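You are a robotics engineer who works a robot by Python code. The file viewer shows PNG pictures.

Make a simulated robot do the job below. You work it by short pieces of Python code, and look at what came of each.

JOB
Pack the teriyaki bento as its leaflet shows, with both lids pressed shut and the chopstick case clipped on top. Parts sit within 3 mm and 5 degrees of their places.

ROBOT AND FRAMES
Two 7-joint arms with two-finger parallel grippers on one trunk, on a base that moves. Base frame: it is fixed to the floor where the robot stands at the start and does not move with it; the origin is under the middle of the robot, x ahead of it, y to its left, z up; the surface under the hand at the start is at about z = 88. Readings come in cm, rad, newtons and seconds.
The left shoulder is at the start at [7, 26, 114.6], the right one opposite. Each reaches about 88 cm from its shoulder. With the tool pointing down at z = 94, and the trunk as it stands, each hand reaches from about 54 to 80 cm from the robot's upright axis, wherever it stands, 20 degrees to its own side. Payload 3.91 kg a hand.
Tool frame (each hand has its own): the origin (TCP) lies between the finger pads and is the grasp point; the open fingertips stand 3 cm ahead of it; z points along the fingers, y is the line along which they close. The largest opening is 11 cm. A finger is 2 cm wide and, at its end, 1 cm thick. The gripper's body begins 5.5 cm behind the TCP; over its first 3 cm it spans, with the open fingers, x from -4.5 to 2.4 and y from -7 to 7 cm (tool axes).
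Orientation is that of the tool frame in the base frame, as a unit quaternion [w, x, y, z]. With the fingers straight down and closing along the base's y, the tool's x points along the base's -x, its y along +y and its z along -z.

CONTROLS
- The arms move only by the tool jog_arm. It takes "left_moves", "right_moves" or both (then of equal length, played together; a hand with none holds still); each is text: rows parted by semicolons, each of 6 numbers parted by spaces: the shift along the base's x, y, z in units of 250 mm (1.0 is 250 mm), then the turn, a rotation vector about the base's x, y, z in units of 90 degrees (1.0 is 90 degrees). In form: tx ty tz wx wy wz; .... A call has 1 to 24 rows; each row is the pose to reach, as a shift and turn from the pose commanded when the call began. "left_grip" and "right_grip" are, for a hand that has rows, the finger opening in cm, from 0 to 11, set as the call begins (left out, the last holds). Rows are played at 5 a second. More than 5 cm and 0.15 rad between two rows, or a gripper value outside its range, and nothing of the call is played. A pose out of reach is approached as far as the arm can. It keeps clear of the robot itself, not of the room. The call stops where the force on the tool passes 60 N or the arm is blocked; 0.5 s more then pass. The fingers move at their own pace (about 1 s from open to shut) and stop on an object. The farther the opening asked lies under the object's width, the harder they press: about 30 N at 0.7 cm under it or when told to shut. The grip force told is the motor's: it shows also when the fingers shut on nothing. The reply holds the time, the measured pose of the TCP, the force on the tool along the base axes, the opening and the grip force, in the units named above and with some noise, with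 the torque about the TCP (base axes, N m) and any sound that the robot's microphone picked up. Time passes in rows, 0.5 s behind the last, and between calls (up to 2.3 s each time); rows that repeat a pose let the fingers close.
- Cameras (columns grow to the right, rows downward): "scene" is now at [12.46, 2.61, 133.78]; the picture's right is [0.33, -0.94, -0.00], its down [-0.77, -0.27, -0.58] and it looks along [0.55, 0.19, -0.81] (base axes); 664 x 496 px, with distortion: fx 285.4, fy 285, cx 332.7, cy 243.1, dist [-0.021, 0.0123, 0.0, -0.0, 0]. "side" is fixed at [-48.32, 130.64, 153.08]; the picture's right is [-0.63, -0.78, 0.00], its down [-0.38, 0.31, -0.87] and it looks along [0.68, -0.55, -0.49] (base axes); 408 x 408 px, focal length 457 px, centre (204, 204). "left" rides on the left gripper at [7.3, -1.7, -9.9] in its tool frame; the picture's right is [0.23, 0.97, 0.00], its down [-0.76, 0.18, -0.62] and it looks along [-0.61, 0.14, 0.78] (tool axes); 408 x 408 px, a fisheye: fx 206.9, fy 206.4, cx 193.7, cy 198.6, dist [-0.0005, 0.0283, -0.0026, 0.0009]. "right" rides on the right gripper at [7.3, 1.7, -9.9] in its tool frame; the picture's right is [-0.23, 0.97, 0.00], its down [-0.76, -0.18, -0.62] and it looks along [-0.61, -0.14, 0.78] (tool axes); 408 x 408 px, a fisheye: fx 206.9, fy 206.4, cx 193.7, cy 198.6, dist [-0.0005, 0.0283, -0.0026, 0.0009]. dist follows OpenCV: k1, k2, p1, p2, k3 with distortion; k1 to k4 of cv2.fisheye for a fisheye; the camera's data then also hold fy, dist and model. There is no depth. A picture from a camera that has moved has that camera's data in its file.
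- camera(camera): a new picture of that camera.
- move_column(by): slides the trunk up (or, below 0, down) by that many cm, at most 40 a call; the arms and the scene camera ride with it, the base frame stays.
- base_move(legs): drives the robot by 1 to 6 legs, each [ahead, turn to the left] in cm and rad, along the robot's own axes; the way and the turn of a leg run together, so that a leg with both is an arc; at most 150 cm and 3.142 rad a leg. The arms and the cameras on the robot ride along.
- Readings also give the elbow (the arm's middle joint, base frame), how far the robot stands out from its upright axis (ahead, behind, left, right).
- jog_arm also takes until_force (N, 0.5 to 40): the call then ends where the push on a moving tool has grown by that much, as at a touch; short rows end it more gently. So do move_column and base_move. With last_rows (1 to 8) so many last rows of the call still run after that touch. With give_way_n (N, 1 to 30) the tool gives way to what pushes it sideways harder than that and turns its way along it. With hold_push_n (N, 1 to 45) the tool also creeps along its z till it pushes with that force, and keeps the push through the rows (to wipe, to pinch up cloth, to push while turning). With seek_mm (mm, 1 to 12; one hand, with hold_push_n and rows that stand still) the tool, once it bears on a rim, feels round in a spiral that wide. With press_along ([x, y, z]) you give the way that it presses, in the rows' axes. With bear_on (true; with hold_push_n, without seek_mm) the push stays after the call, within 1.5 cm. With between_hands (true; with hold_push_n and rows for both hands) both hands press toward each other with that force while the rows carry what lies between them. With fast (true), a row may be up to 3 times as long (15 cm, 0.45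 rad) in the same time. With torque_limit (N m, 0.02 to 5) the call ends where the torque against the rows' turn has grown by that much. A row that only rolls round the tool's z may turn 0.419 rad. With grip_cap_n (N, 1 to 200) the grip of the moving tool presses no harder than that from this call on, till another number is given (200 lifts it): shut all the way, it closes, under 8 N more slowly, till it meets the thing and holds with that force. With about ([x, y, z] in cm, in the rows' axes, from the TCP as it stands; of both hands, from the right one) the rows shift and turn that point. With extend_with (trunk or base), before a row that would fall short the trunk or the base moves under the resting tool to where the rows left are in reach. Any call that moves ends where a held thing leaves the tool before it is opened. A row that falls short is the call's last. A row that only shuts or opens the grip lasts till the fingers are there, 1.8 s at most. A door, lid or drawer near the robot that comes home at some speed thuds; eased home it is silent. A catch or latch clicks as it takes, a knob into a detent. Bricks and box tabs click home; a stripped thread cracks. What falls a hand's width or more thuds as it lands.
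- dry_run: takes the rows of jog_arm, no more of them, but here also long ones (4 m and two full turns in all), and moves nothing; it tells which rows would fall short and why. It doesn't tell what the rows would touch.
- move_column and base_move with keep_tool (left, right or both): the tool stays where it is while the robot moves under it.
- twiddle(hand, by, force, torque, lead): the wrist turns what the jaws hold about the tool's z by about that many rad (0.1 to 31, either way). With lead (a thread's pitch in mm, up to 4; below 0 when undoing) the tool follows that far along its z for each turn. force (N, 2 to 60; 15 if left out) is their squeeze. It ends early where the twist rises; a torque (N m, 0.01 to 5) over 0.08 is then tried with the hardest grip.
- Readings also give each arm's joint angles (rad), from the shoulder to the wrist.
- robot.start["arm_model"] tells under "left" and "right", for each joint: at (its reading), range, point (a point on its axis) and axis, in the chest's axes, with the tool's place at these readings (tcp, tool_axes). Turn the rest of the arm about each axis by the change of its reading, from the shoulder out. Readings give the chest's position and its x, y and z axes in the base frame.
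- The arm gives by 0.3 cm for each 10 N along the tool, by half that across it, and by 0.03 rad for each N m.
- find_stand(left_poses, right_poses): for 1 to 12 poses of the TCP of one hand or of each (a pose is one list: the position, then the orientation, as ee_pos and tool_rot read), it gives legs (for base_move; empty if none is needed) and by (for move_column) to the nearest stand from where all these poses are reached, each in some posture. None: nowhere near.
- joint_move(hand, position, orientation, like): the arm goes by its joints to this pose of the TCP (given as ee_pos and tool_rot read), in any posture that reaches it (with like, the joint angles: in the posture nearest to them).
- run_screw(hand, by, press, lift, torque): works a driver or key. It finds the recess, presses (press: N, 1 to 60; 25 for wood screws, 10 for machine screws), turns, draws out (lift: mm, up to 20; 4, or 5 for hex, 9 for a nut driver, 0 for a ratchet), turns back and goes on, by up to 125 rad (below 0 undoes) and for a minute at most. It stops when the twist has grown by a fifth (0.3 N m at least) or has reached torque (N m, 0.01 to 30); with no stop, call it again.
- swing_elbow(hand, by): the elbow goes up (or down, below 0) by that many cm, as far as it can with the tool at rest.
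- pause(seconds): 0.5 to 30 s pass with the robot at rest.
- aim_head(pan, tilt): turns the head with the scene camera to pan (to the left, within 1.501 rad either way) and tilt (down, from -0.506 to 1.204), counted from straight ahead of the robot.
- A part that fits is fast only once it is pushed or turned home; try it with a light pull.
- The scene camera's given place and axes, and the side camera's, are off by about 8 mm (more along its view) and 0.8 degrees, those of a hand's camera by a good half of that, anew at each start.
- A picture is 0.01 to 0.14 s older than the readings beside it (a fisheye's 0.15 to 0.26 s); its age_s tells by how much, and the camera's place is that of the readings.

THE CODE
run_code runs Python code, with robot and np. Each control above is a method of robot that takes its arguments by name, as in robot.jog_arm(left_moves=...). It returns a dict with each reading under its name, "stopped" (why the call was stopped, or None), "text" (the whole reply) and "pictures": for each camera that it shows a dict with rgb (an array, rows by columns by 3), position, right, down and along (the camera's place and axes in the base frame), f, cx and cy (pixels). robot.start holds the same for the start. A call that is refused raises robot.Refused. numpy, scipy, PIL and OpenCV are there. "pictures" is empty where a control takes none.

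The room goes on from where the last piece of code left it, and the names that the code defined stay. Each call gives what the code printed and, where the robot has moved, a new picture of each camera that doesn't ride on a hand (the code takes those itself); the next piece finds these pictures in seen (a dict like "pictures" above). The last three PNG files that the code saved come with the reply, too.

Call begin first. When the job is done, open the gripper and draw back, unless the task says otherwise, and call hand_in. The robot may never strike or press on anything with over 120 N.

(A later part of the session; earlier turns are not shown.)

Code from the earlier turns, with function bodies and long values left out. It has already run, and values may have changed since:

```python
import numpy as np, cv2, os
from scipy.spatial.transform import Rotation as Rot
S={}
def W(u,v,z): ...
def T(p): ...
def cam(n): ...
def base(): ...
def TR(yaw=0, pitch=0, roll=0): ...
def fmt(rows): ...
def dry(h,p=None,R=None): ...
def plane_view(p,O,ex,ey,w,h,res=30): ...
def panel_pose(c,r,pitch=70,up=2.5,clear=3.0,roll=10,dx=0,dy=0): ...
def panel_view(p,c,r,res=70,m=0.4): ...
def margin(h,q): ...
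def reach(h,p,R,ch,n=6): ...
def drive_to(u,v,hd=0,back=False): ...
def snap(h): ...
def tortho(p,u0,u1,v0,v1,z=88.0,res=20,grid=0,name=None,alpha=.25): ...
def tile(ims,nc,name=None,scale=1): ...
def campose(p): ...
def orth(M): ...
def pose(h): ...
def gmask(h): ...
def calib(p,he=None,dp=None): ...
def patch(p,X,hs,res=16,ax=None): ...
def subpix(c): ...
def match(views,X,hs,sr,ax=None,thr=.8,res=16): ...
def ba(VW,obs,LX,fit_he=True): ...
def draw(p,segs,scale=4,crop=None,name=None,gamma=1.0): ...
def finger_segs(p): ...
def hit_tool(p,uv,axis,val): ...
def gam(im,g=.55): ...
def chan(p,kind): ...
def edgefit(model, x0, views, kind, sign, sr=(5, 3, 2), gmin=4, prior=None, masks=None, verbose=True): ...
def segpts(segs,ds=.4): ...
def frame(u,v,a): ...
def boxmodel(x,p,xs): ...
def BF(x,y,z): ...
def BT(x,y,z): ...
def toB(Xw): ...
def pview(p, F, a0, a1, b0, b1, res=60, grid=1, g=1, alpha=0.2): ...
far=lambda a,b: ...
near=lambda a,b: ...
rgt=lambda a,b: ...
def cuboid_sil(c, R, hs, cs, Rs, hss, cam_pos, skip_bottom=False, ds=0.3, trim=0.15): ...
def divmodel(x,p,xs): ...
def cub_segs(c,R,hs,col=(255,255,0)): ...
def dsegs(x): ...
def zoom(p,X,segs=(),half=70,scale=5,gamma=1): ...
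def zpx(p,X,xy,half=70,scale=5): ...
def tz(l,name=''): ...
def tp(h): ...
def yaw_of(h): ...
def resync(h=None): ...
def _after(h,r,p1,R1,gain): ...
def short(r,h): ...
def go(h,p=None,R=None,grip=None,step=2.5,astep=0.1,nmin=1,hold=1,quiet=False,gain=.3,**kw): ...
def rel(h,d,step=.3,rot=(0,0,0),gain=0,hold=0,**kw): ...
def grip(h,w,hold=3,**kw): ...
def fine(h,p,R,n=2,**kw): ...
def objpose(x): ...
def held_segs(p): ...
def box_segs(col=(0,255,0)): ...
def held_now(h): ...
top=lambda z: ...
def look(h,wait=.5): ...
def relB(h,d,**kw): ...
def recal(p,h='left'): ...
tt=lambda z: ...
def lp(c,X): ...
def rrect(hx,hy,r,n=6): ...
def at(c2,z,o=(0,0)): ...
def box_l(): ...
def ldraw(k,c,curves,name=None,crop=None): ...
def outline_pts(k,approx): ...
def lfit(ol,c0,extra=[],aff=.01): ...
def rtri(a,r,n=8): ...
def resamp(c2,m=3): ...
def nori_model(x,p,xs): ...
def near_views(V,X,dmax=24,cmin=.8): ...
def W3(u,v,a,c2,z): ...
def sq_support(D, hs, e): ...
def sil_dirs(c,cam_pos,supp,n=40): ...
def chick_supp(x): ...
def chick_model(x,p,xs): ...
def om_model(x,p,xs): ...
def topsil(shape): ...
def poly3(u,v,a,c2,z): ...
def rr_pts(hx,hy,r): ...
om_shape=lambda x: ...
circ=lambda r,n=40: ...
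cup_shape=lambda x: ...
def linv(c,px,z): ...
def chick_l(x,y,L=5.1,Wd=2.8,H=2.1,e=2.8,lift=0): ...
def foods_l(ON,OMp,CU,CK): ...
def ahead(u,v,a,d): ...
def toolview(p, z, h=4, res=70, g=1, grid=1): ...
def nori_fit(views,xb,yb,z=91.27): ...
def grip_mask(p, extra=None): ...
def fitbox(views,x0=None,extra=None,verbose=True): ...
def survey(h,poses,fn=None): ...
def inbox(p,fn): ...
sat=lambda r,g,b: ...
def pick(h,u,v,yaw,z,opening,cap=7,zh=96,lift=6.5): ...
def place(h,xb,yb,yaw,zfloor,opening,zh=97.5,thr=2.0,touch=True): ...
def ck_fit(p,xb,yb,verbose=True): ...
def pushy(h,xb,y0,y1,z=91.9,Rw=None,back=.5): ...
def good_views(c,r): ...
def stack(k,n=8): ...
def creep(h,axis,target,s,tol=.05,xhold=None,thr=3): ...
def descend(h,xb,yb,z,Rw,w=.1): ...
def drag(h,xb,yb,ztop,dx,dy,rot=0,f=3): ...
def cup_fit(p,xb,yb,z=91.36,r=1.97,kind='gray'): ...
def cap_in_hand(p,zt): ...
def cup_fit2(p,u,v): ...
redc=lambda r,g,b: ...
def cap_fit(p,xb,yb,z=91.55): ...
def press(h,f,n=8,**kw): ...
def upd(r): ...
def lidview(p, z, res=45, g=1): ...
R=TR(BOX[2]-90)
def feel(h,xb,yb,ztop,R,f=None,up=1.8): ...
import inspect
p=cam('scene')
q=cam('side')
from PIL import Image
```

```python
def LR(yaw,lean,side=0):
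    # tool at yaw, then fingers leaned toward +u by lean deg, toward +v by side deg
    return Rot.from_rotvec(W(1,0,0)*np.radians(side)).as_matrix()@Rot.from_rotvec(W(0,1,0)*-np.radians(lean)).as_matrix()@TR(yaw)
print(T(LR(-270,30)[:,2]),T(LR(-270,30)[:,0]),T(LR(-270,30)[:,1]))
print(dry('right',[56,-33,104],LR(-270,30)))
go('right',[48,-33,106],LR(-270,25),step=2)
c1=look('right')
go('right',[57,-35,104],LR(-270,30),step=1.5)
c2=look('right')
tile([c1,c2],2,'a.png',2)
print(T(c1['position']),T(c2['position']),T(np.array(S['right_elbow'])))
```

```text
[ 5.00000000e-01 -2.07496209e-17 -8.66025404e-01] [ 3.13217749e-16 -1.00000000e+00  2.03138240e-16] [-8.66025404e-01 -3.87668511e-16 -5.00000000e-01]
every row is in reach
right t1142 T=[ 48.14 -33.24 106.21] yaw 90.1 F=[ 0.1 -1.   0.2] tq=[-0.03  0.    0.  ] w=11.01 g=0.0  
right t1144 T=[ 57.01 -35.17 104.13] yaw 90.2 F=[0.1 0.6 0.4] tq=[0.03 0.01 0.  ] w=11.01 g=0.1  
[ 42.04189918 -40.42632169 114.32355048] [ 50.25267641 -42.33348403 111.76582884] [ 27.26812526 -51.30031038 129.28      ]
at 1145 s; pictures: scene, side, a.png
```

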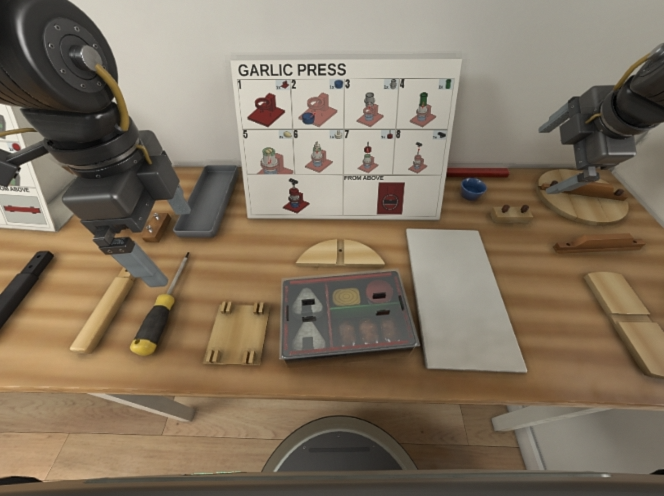

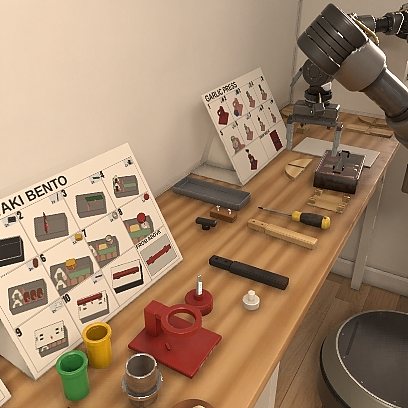

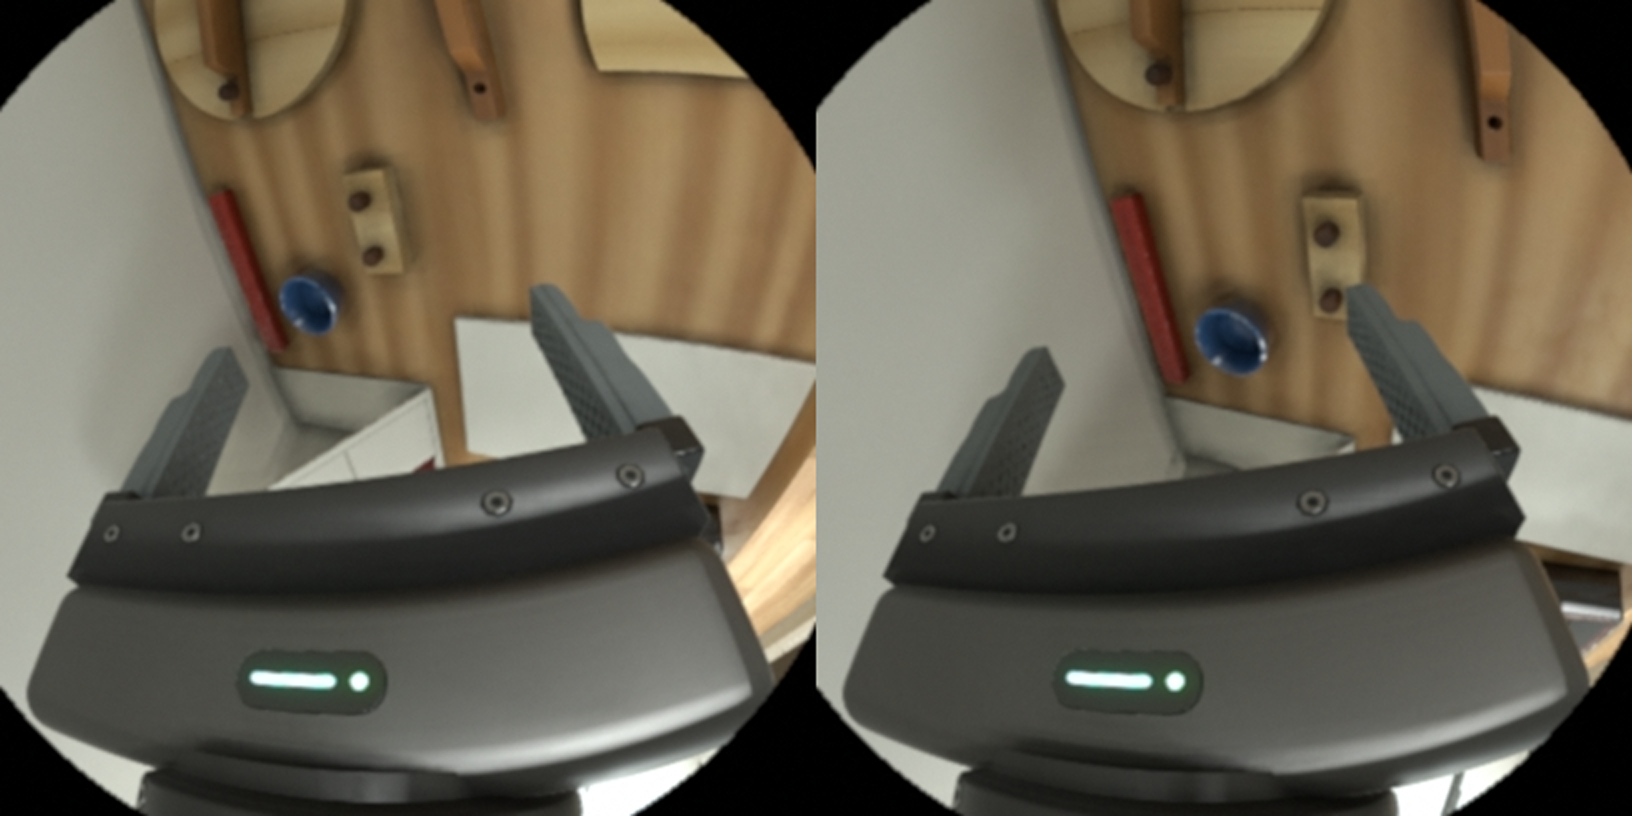

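```python
go('right',[63,-35,101],LR(-270,30),step=1.5)
c3=look('right')
ims=[pview(c,tt(88.05),-14,-50,80,52,res=25,grid=2) for c in (c1,c2,c3)]
tile(ims,2,'a.png')
tile([c3],1,'b.png',2.5)
```

```text
right t1147 T=[ 63.   -35.   101.07] yaw 90.3 F=[-0.5  0.1 -0.1] tq=[ 0.01 -0.    0.02] w=11.01 g=0.2
at 1147 s; pictures: scene, side, a.png, b.png
```

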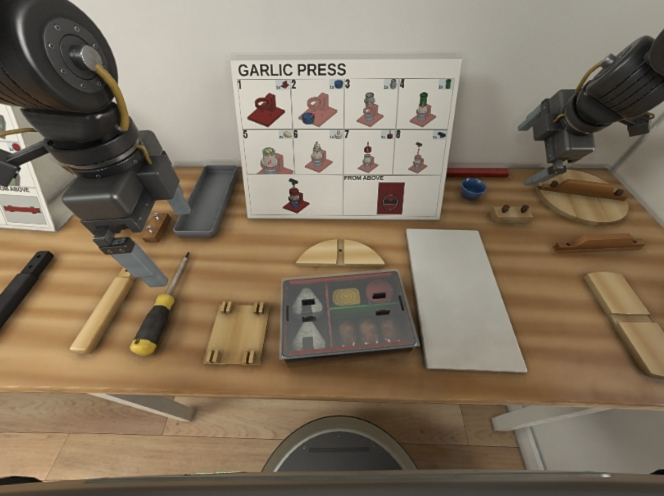

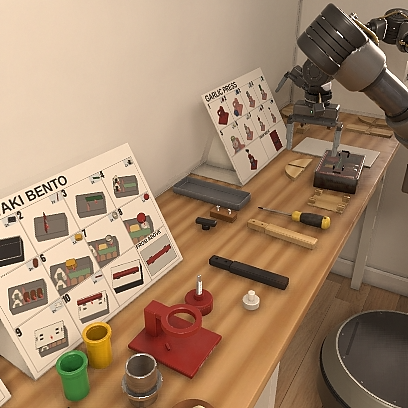

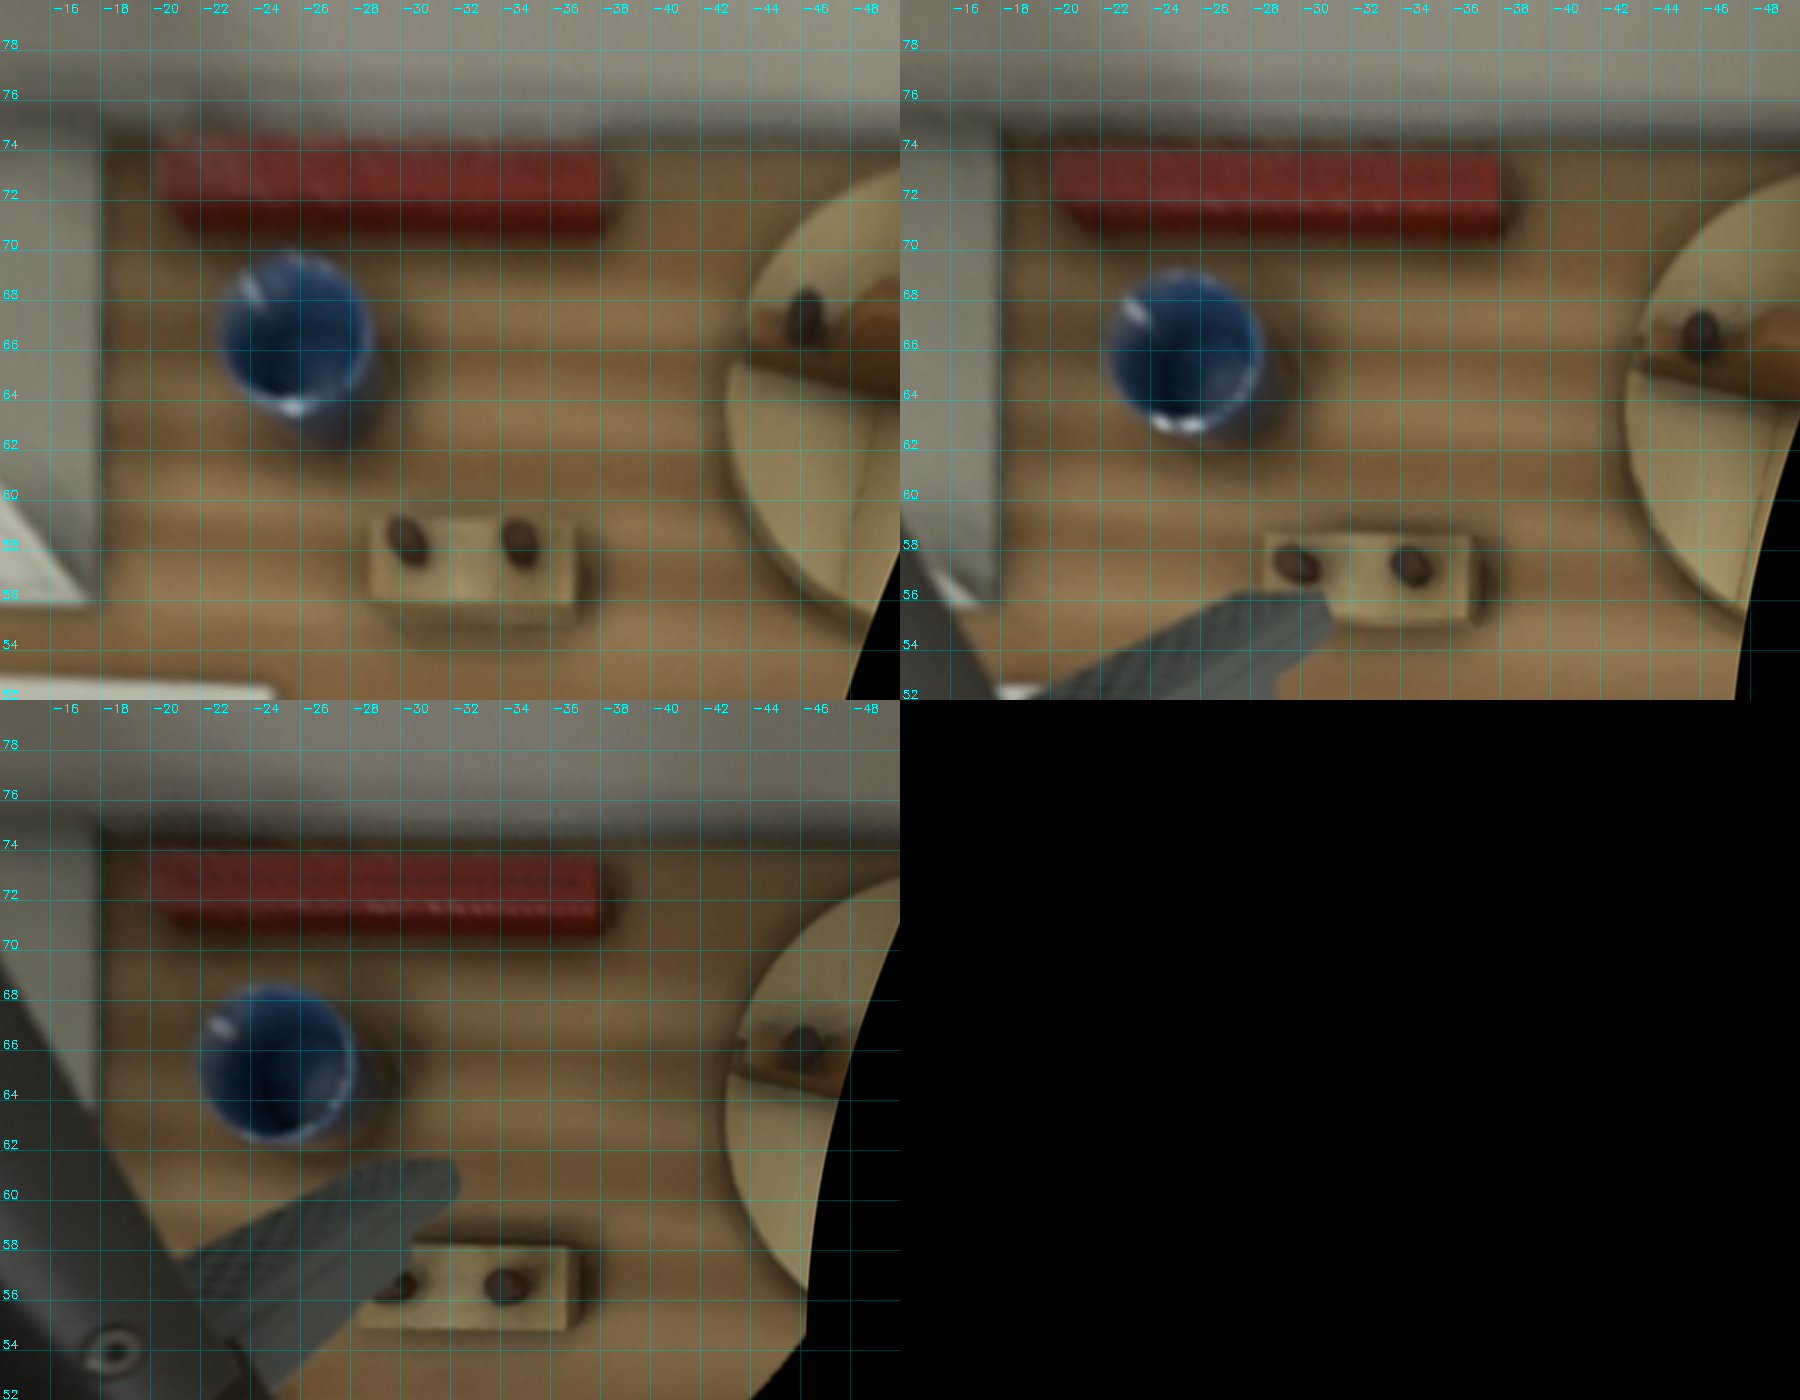

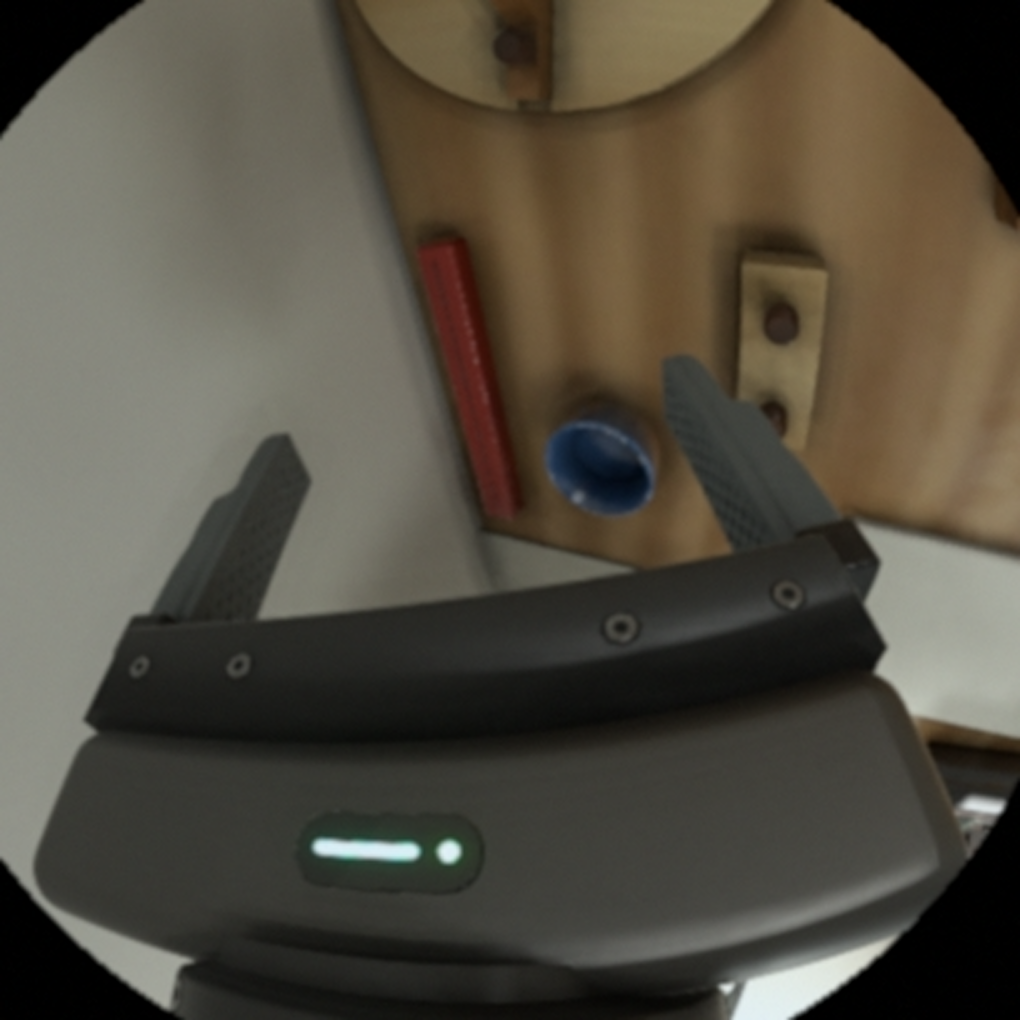

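```python
ims=[pview(c,tt(z),-19,-41,76,54,res=27,grid=1,g=.7) for z in (89.35,91.3) for c in (c1,c2,c3)]
tile(ims,3,'a.png')
for c in (c1,c2,c3): print(T(c['position']))
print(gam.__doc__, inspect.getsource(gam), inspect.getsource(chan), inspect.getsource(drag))
```

```text
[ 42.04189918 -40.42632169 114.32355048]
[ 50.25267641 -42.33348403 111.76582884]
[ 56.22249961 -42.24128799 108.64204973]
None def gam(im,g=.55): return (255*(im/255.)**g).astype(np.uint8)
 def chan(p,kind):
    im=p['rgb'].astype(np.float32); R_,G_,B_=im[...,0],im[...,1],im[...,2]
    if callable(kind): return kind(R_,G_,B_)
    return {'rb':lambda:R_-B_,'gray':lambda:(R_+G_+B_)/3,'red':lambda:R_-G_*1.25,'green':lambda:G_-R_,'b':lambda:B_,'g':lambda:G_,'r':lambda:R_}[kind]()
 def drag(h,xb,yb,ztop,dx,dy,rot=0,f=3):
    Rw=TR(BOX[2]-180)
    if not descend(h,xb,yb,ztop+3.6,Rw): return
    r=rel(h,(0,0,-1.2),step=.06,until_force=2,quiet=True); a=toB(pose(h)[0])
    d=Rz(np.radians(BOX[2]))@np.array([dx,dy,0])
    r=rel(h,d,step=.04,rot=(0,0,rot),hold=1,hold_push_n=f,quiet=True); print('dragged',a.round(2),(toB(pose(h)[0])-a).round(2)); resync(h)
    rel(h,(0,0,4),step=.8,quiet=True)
at 1147 s; pictures: a.png
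```

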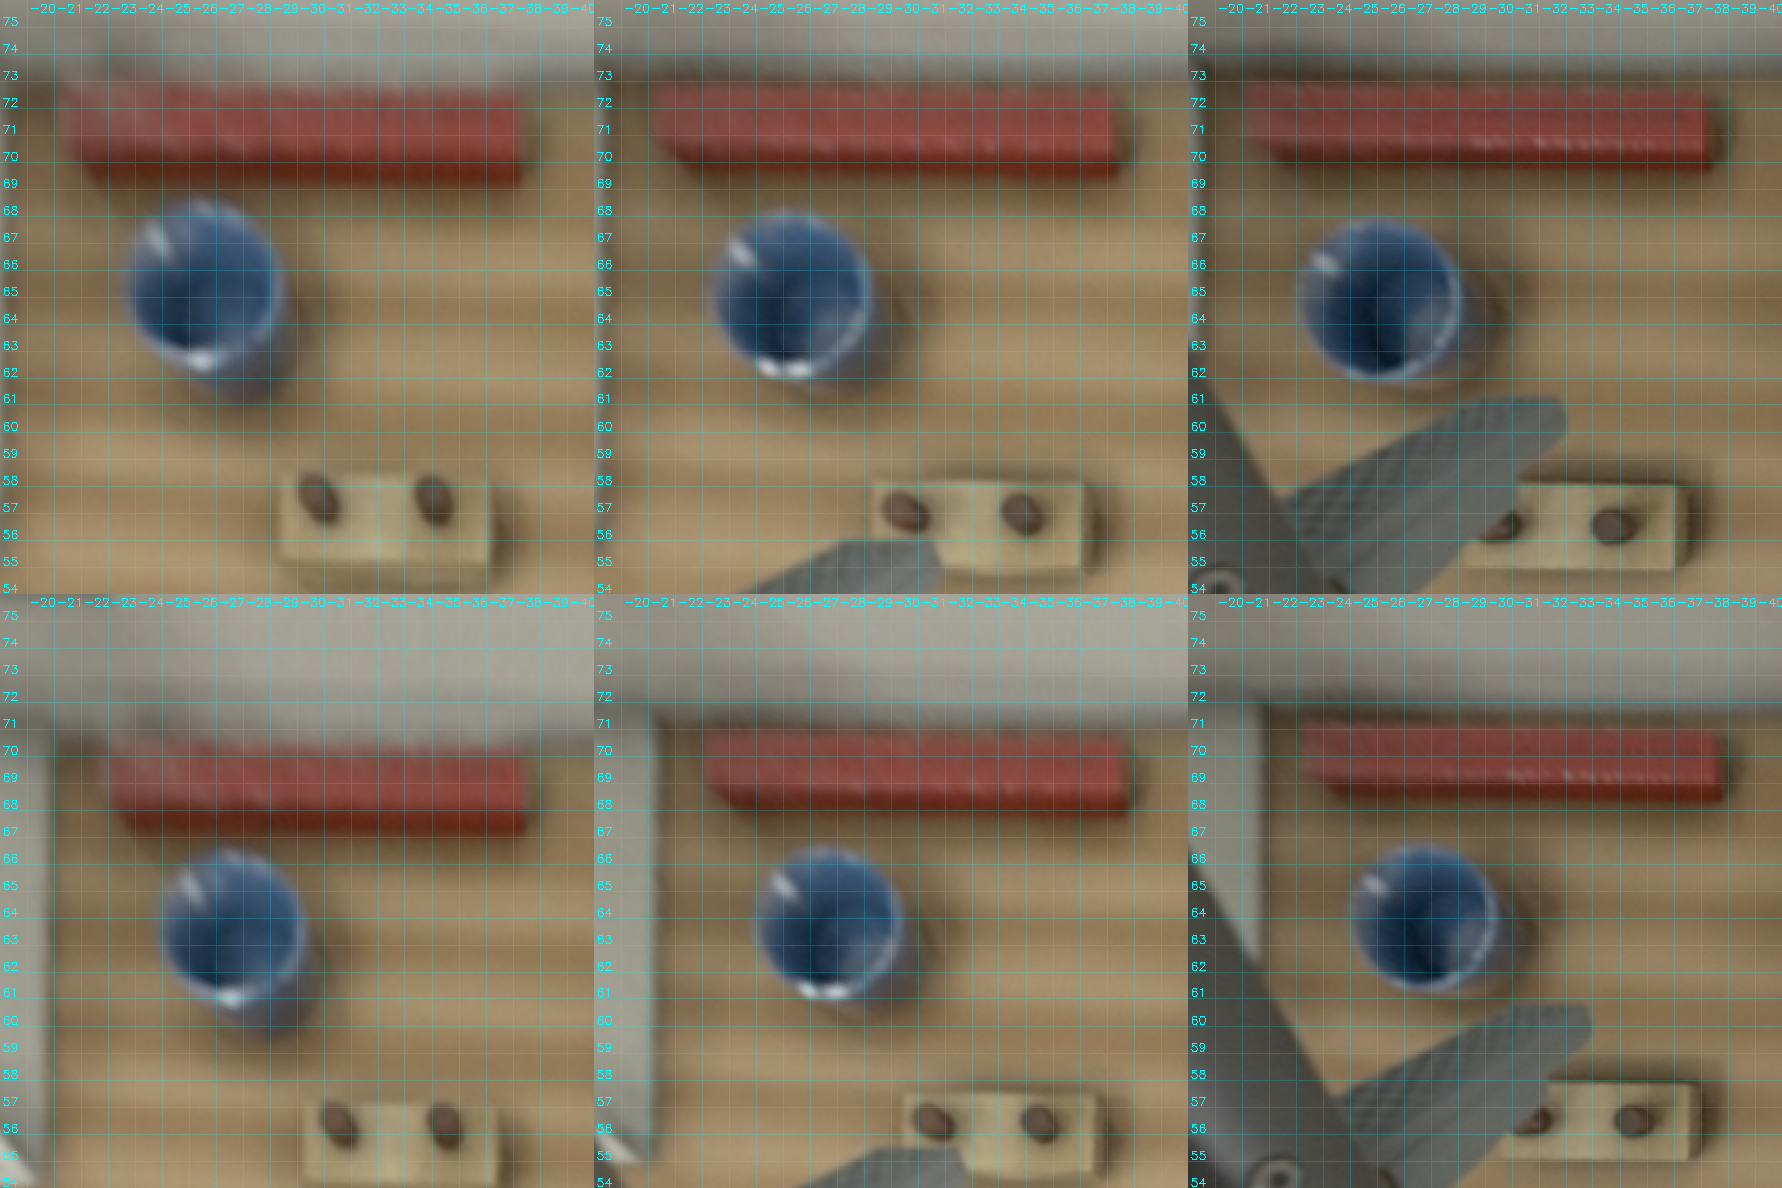

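```python
Rl=LR(-270,34)
print(dry('right',[70.5,-32.5,92.3],Rl))
go('right',[65,-32.5,98],Rl,grip=0.1,grip_cap_n=30,step=1,hold=4)
r=go('right',[70.4,-32.5,94],Rl,step=.5,until_force=3,hold=2,gain=.6)
c4=look('right')
tile([c4],1,'a.png',2.5)
Image.fromarray(pview(c4,tt(89.35),-19,-41,77,60,res=45,grid=1,g=.7)).save('b.png')
```

```text
every row is in reach
right t1149 T=[ 65.05 -32.54  98.02] yaw 89.7 F=[ 0.4 -0.4  0. ] tq=[-0.02 -0.03  0.02] w=0.01 g=21.5  {'right_mean force': [0.44, -0.06, 0.01]}
right t1152 T=[ 70.33 -32.61  93.98] yaw 89.8 F=[-0.4  0.6  0.5] tq=[0.03 0.01 0.01] w=0.01 g=20.9  {'right_mean force': [0.14, 0.17, -0.1]}
at 1153 s; pictures: scene, side, a.png, b.png
```

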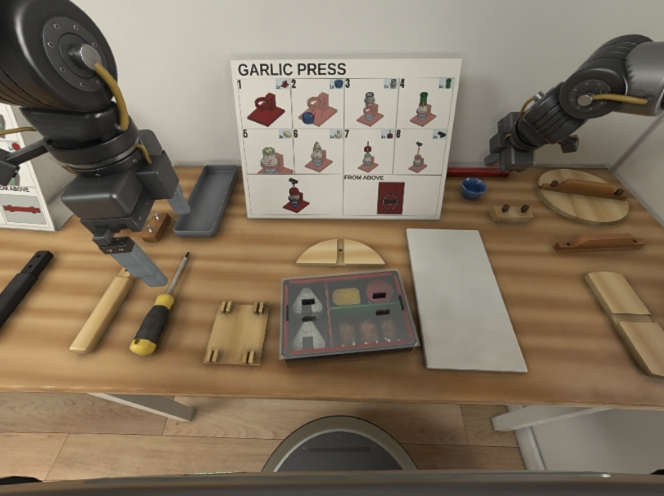

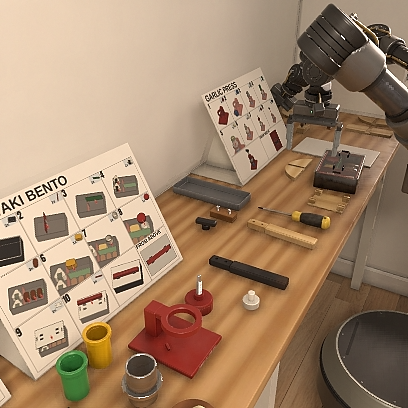

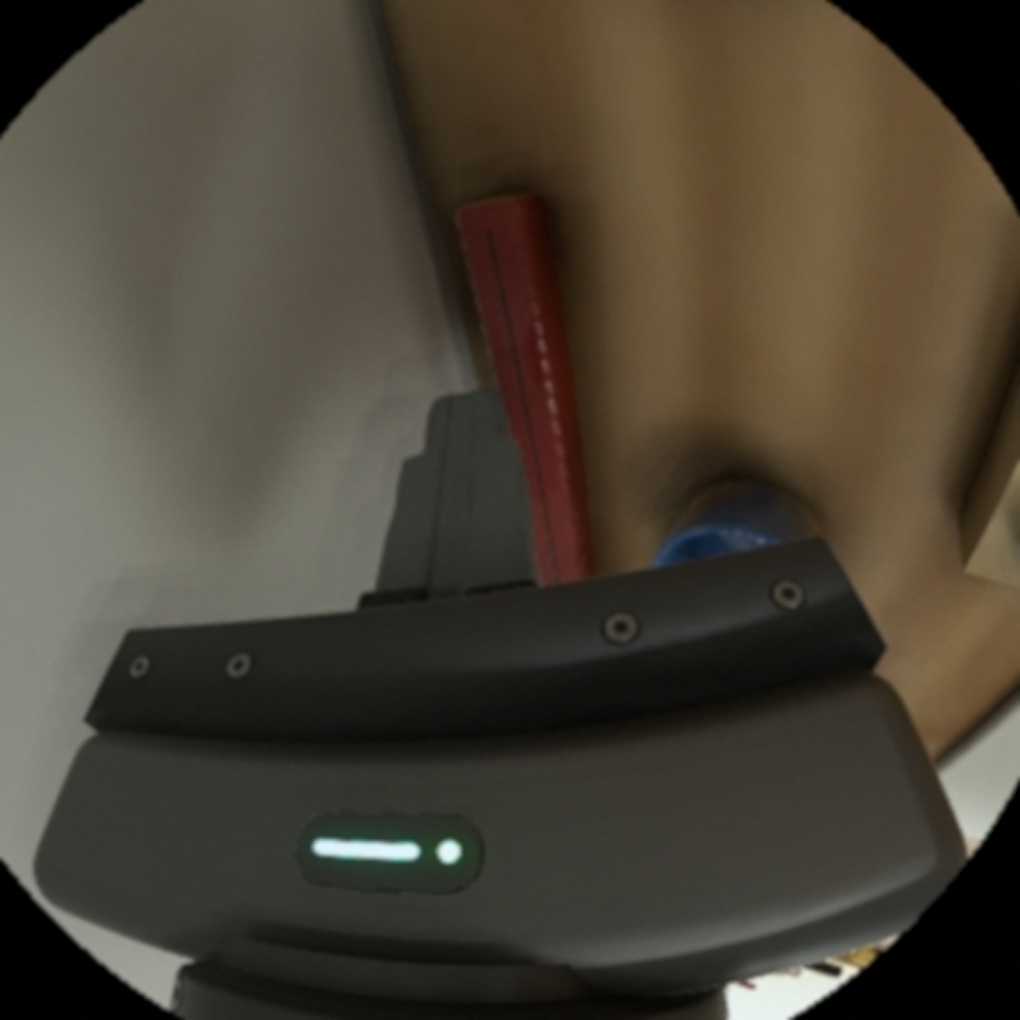

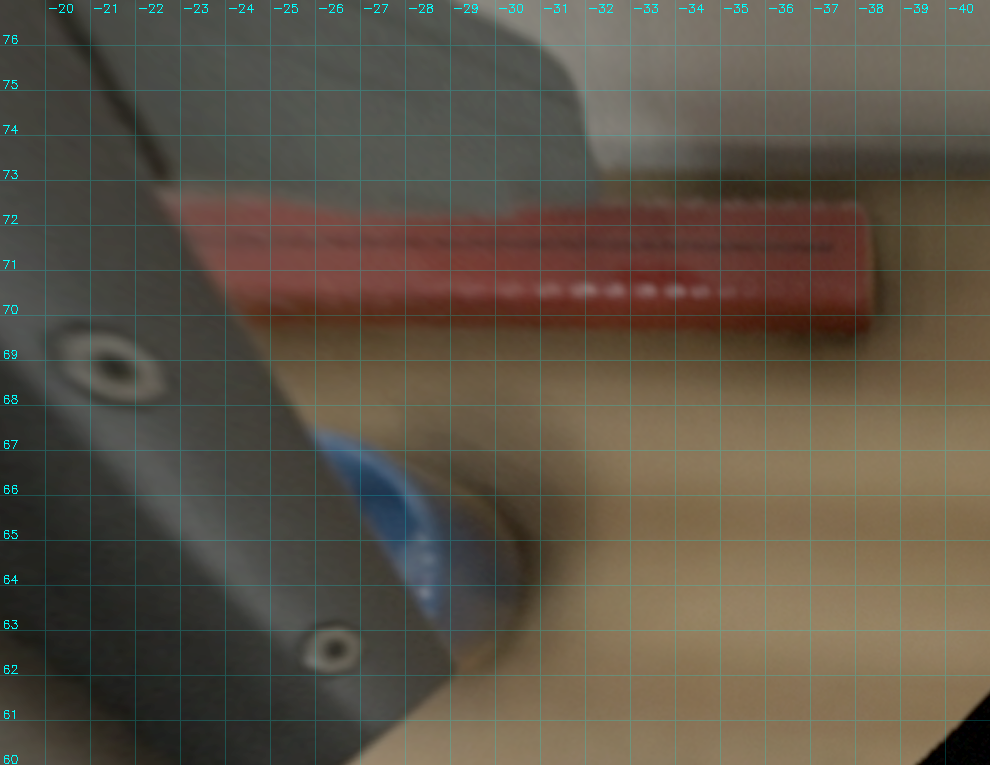

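```python
r=go('right',[70.5,-32.5,92.9],Rl,step=.25,until_force=2.5,hold=1,gain=.6)
if not r['stopped']:
    r=rel('right',(0,0,-1.1),step=.06,until_force=2)
c5=look('right')
print(S['right_mean force'])
tile([c5],1,'a.png',2.5)
```

```text
right t1154 T=[ 70.66 -32.57  92.83] yaw 90.3 F=[-0.4 -0.  -0.7] tq=[ 0.01  0.02 -0.01] w=0.01 g=21.1  
right t1156 T=[ 70.46 -32.49  92.56] yaw 90.3 F=[-0.7  0.7 -0.5] tq=[-0.02  0.03 -0.01] w=0.01 g=21.2 STOP: stopped in row 9 (right hand): the force on the tool changed by as much as was asked; the commanded pose now l 
[-0.37, 0.35, 0.62]
at 1157 s; pictures: scene, side, a.png
```

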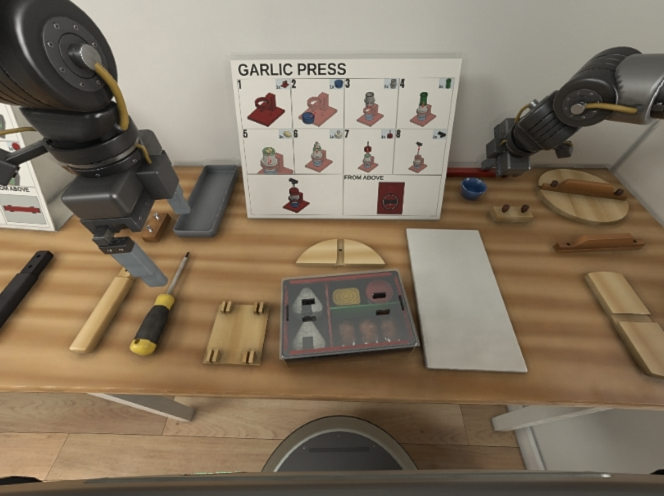

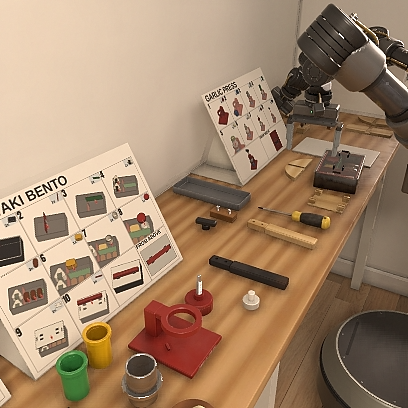

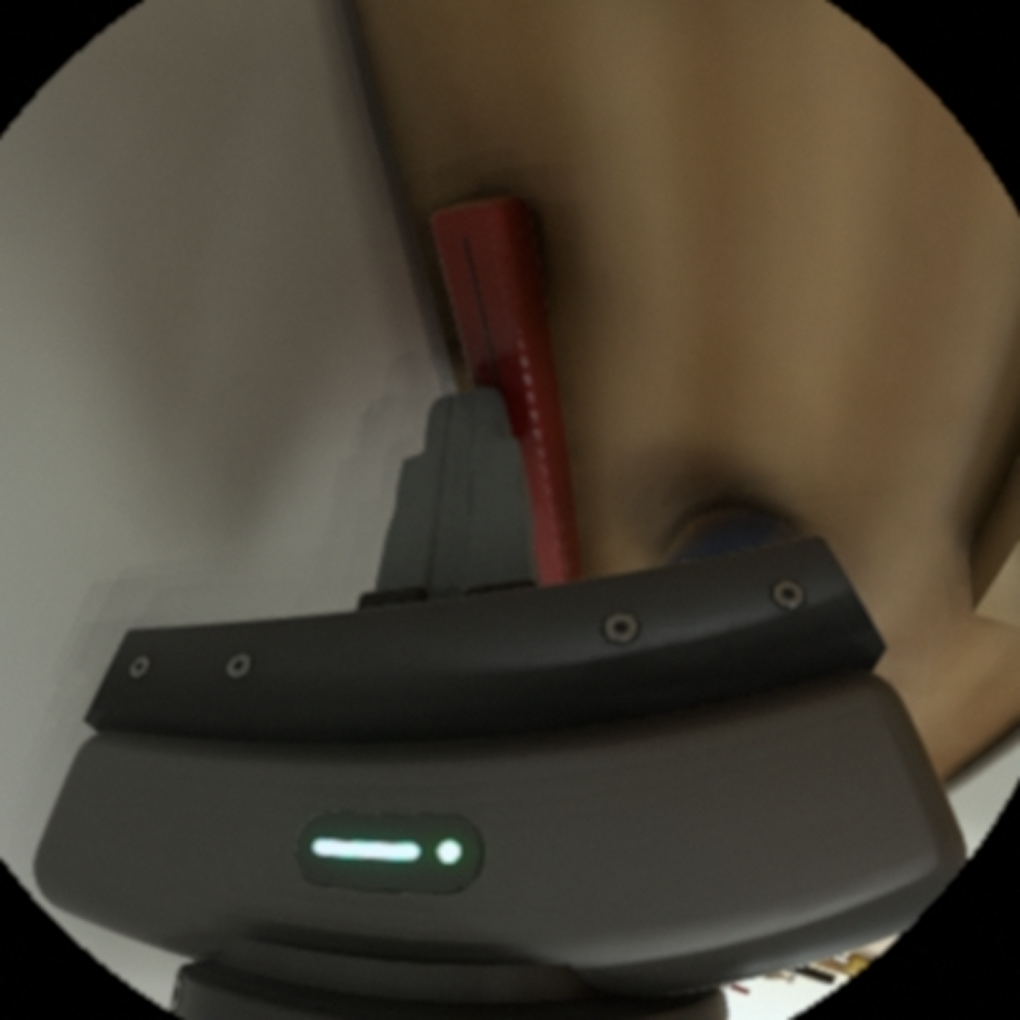

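```python
r=rel('right',(-1.5,-.5,0),step=.1,hold=1,hold_push_n=3,press_along=[0,0,-1]); resync('right')
c6=look('right')
print(S['right_mean force'])
tile([c6],1,'a.png',2.5)
Image.fromarray(pview(c6,tt(89.45),-19,-41,77,60,res=45,grid=1,g=.7)).save('b.png')
```

```text
right t1161 T=[ 69.02 -32.92  92.51] yaw 90.3 F=[1.  0.4 1.8] tq=[-0.01 -0.02  0.03] w=0.01 g=20.6  
[0.07, 0.68, 2.58]
at 1161 s; pictures: scene, side, a.png, b.png
```

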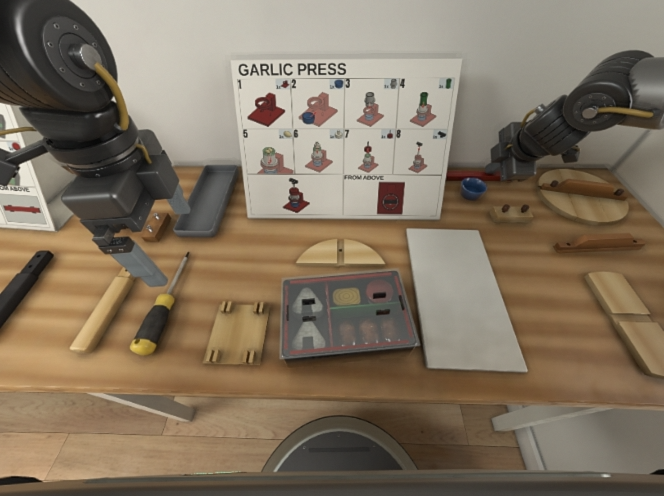

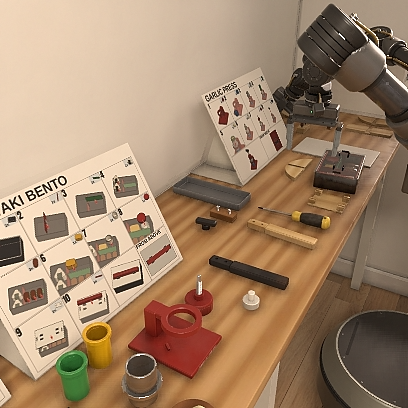

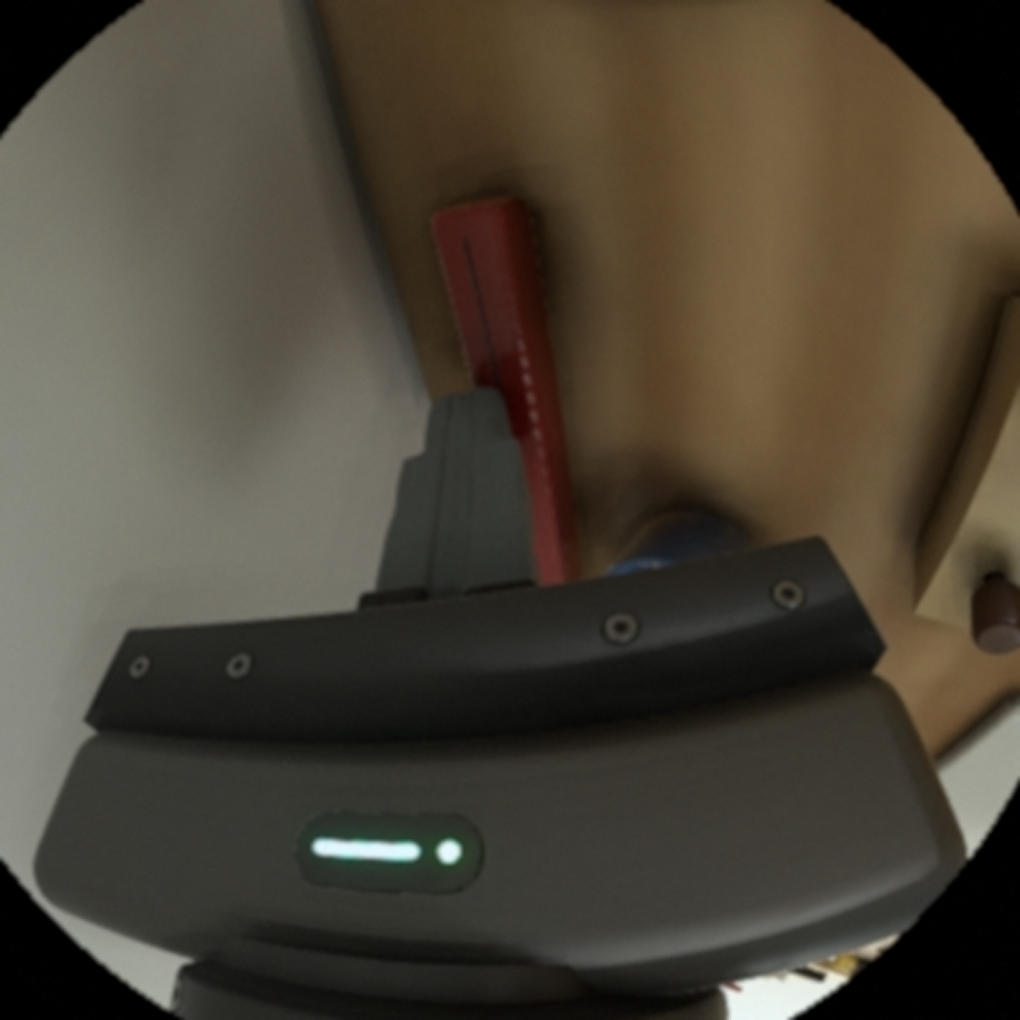

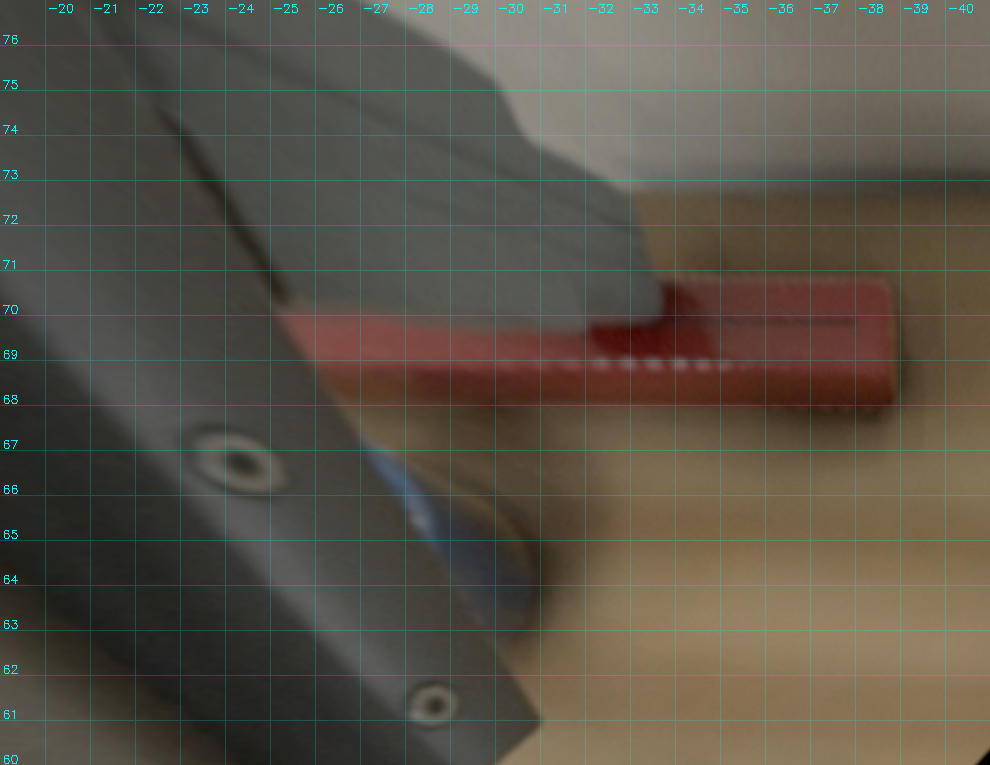

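```python
r=rel('right',(-1.3,-1.2,0),step=.1,rot=(0,0,-9),hold=1,hold_push_n=4,press_along=[0,0,-1]); resync('right')
c7=look('right')
print(S['right_mean force'])
tile([c7],1,'a.png',2)
Image.fromarray(pview(c7,tt(89.45),-21,-45,75,57,res=40,grid=1,g=.7)).save('b.png')
```

```text
right t1165 T=[ 67.78 -34.1   92.6 ] yaw 81.3 F=[0.6 1.7 3.4] tq=[-0.01 -0.05  0.  ] w=0.01 g=20.9  
[0.37, 0.52, 4.23]
at 1166 s; pictures: scene, side, a.png, b.png
```

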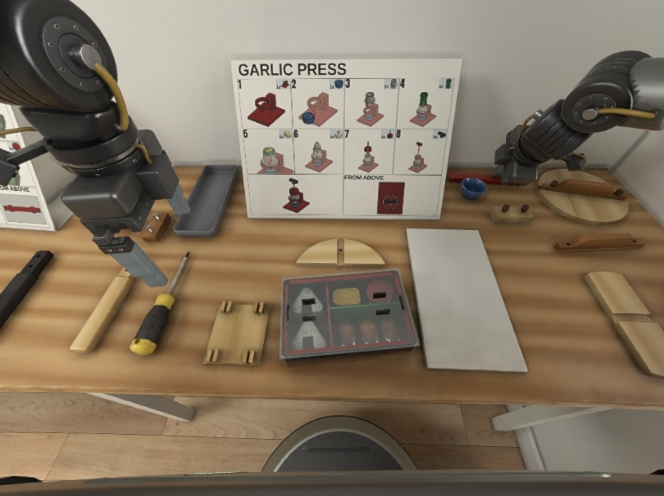

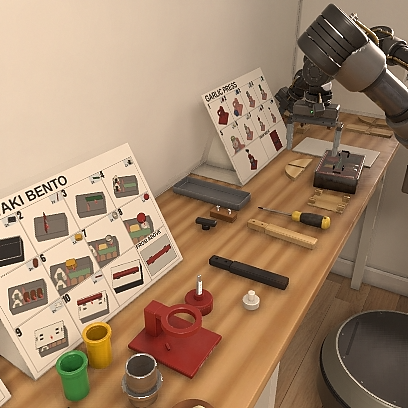

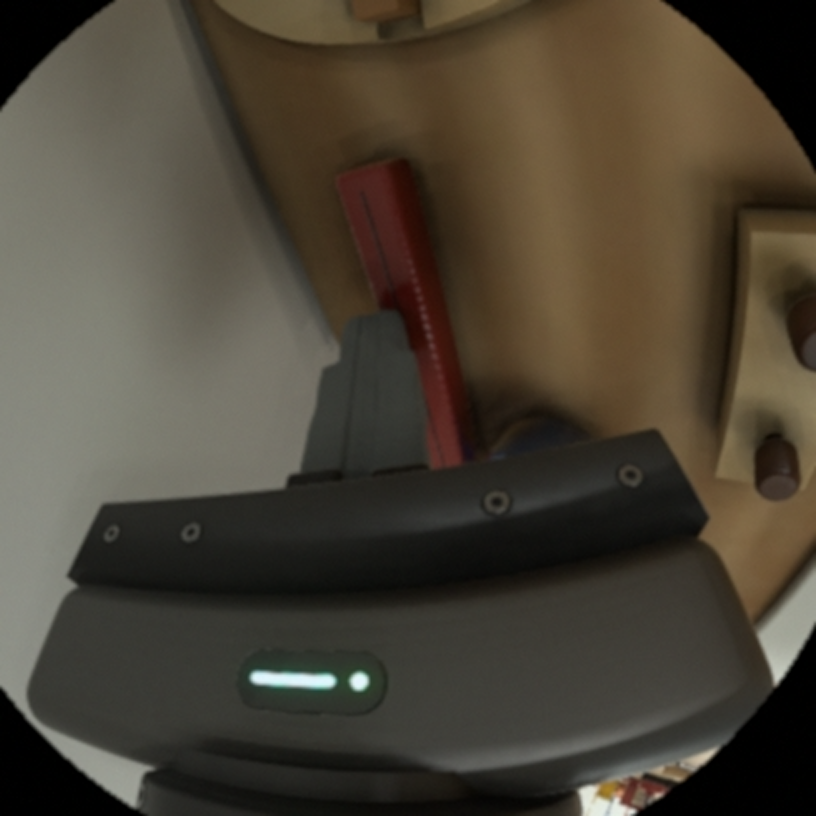

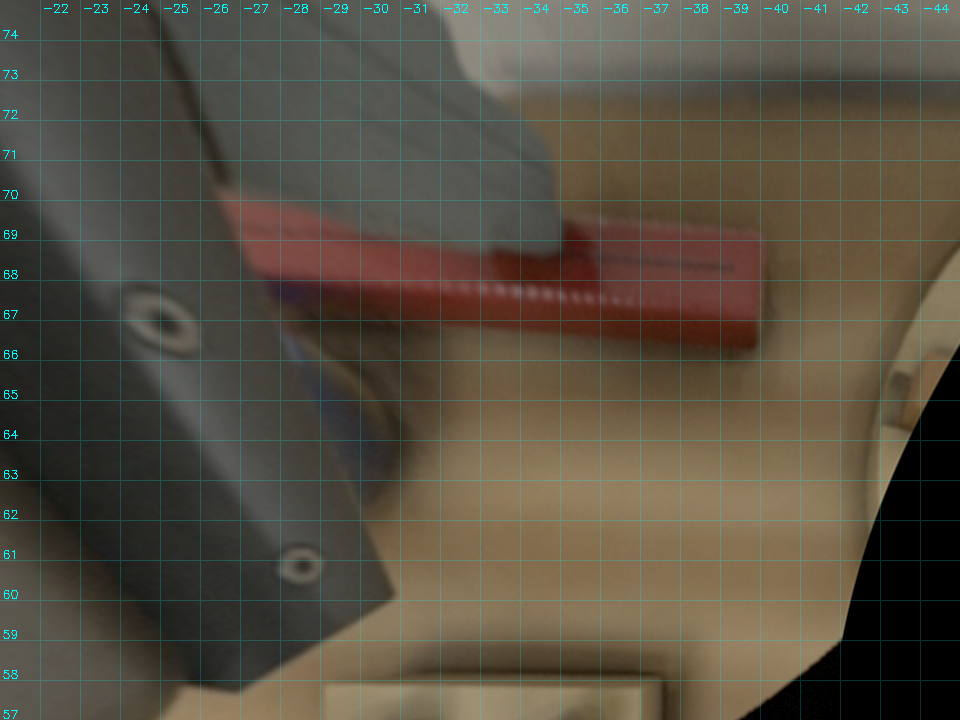

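```python
rel('right',(0,0,1.0),step=.3,quiet=True)
Rl2=Rot.from_rotvec([0,0,np.radians(-2)]).as_matrix()@LR(-270,30)
go('right',[67.5,-38.5,93.5],Rl2,step=.8,hold=2,gain=.6)
go('right',[67.5,-38.5,92.95],Rl2,step=.2,hold=1,gain=.6,until_force=2.5)
r=rel('right',(0,0,-.9),step=.06,until_force=2)
c8=look('right')
r=rel('right',(-1.7,-.5,0),step=.1,rot=(0,0,-9),hold=1,hold_push_n=3,press_along=[0,0,-1]); resync('right')
c9=look('right')
tile([c8,c9],2,'a.png',2)
Image.fromarray(pview(c9,tt(89.45),-21,-45,75,57,res=40,grid=1,g=.7)).save('b.png')
```

```text
right t1168 T=[ 67.5  -38.51  93.3 ] yaw 88.0 F=[-0.5  0.2  0.2] tq=[ 0.02 -0.02 -0.02] w=0.01 g=20.9  {'right_mean force': [0.28, 0.35, 0.23]}
right t1169 T=[ 67.65 -38.48  92.83] yaw 88.0 F=[-0.3  0.1 -0.6] tq=[-0.01  0.   -0.01] w=0.01 g=21.0  
right t1172 T=[ 67.48 -38.54  92.6 ] yaw 88.0 F=[0.8 0.4 1.3] tq=[-0.01  0.    0.01] w=0.01 g=20.9 STOP: stopped in row 9 (right hand): the force on the tool changed by as much as was asked; the commanded pose now l 
right t1176 T=[ 65.76 -39.16  92.61] yaw 79.0 F=[1.3 0.3 2.4] tq=[-0.   -0.06  0.06] w=0.01 g=20.6
at 1177 s; pictures: scene, side, a.png, b.png
```

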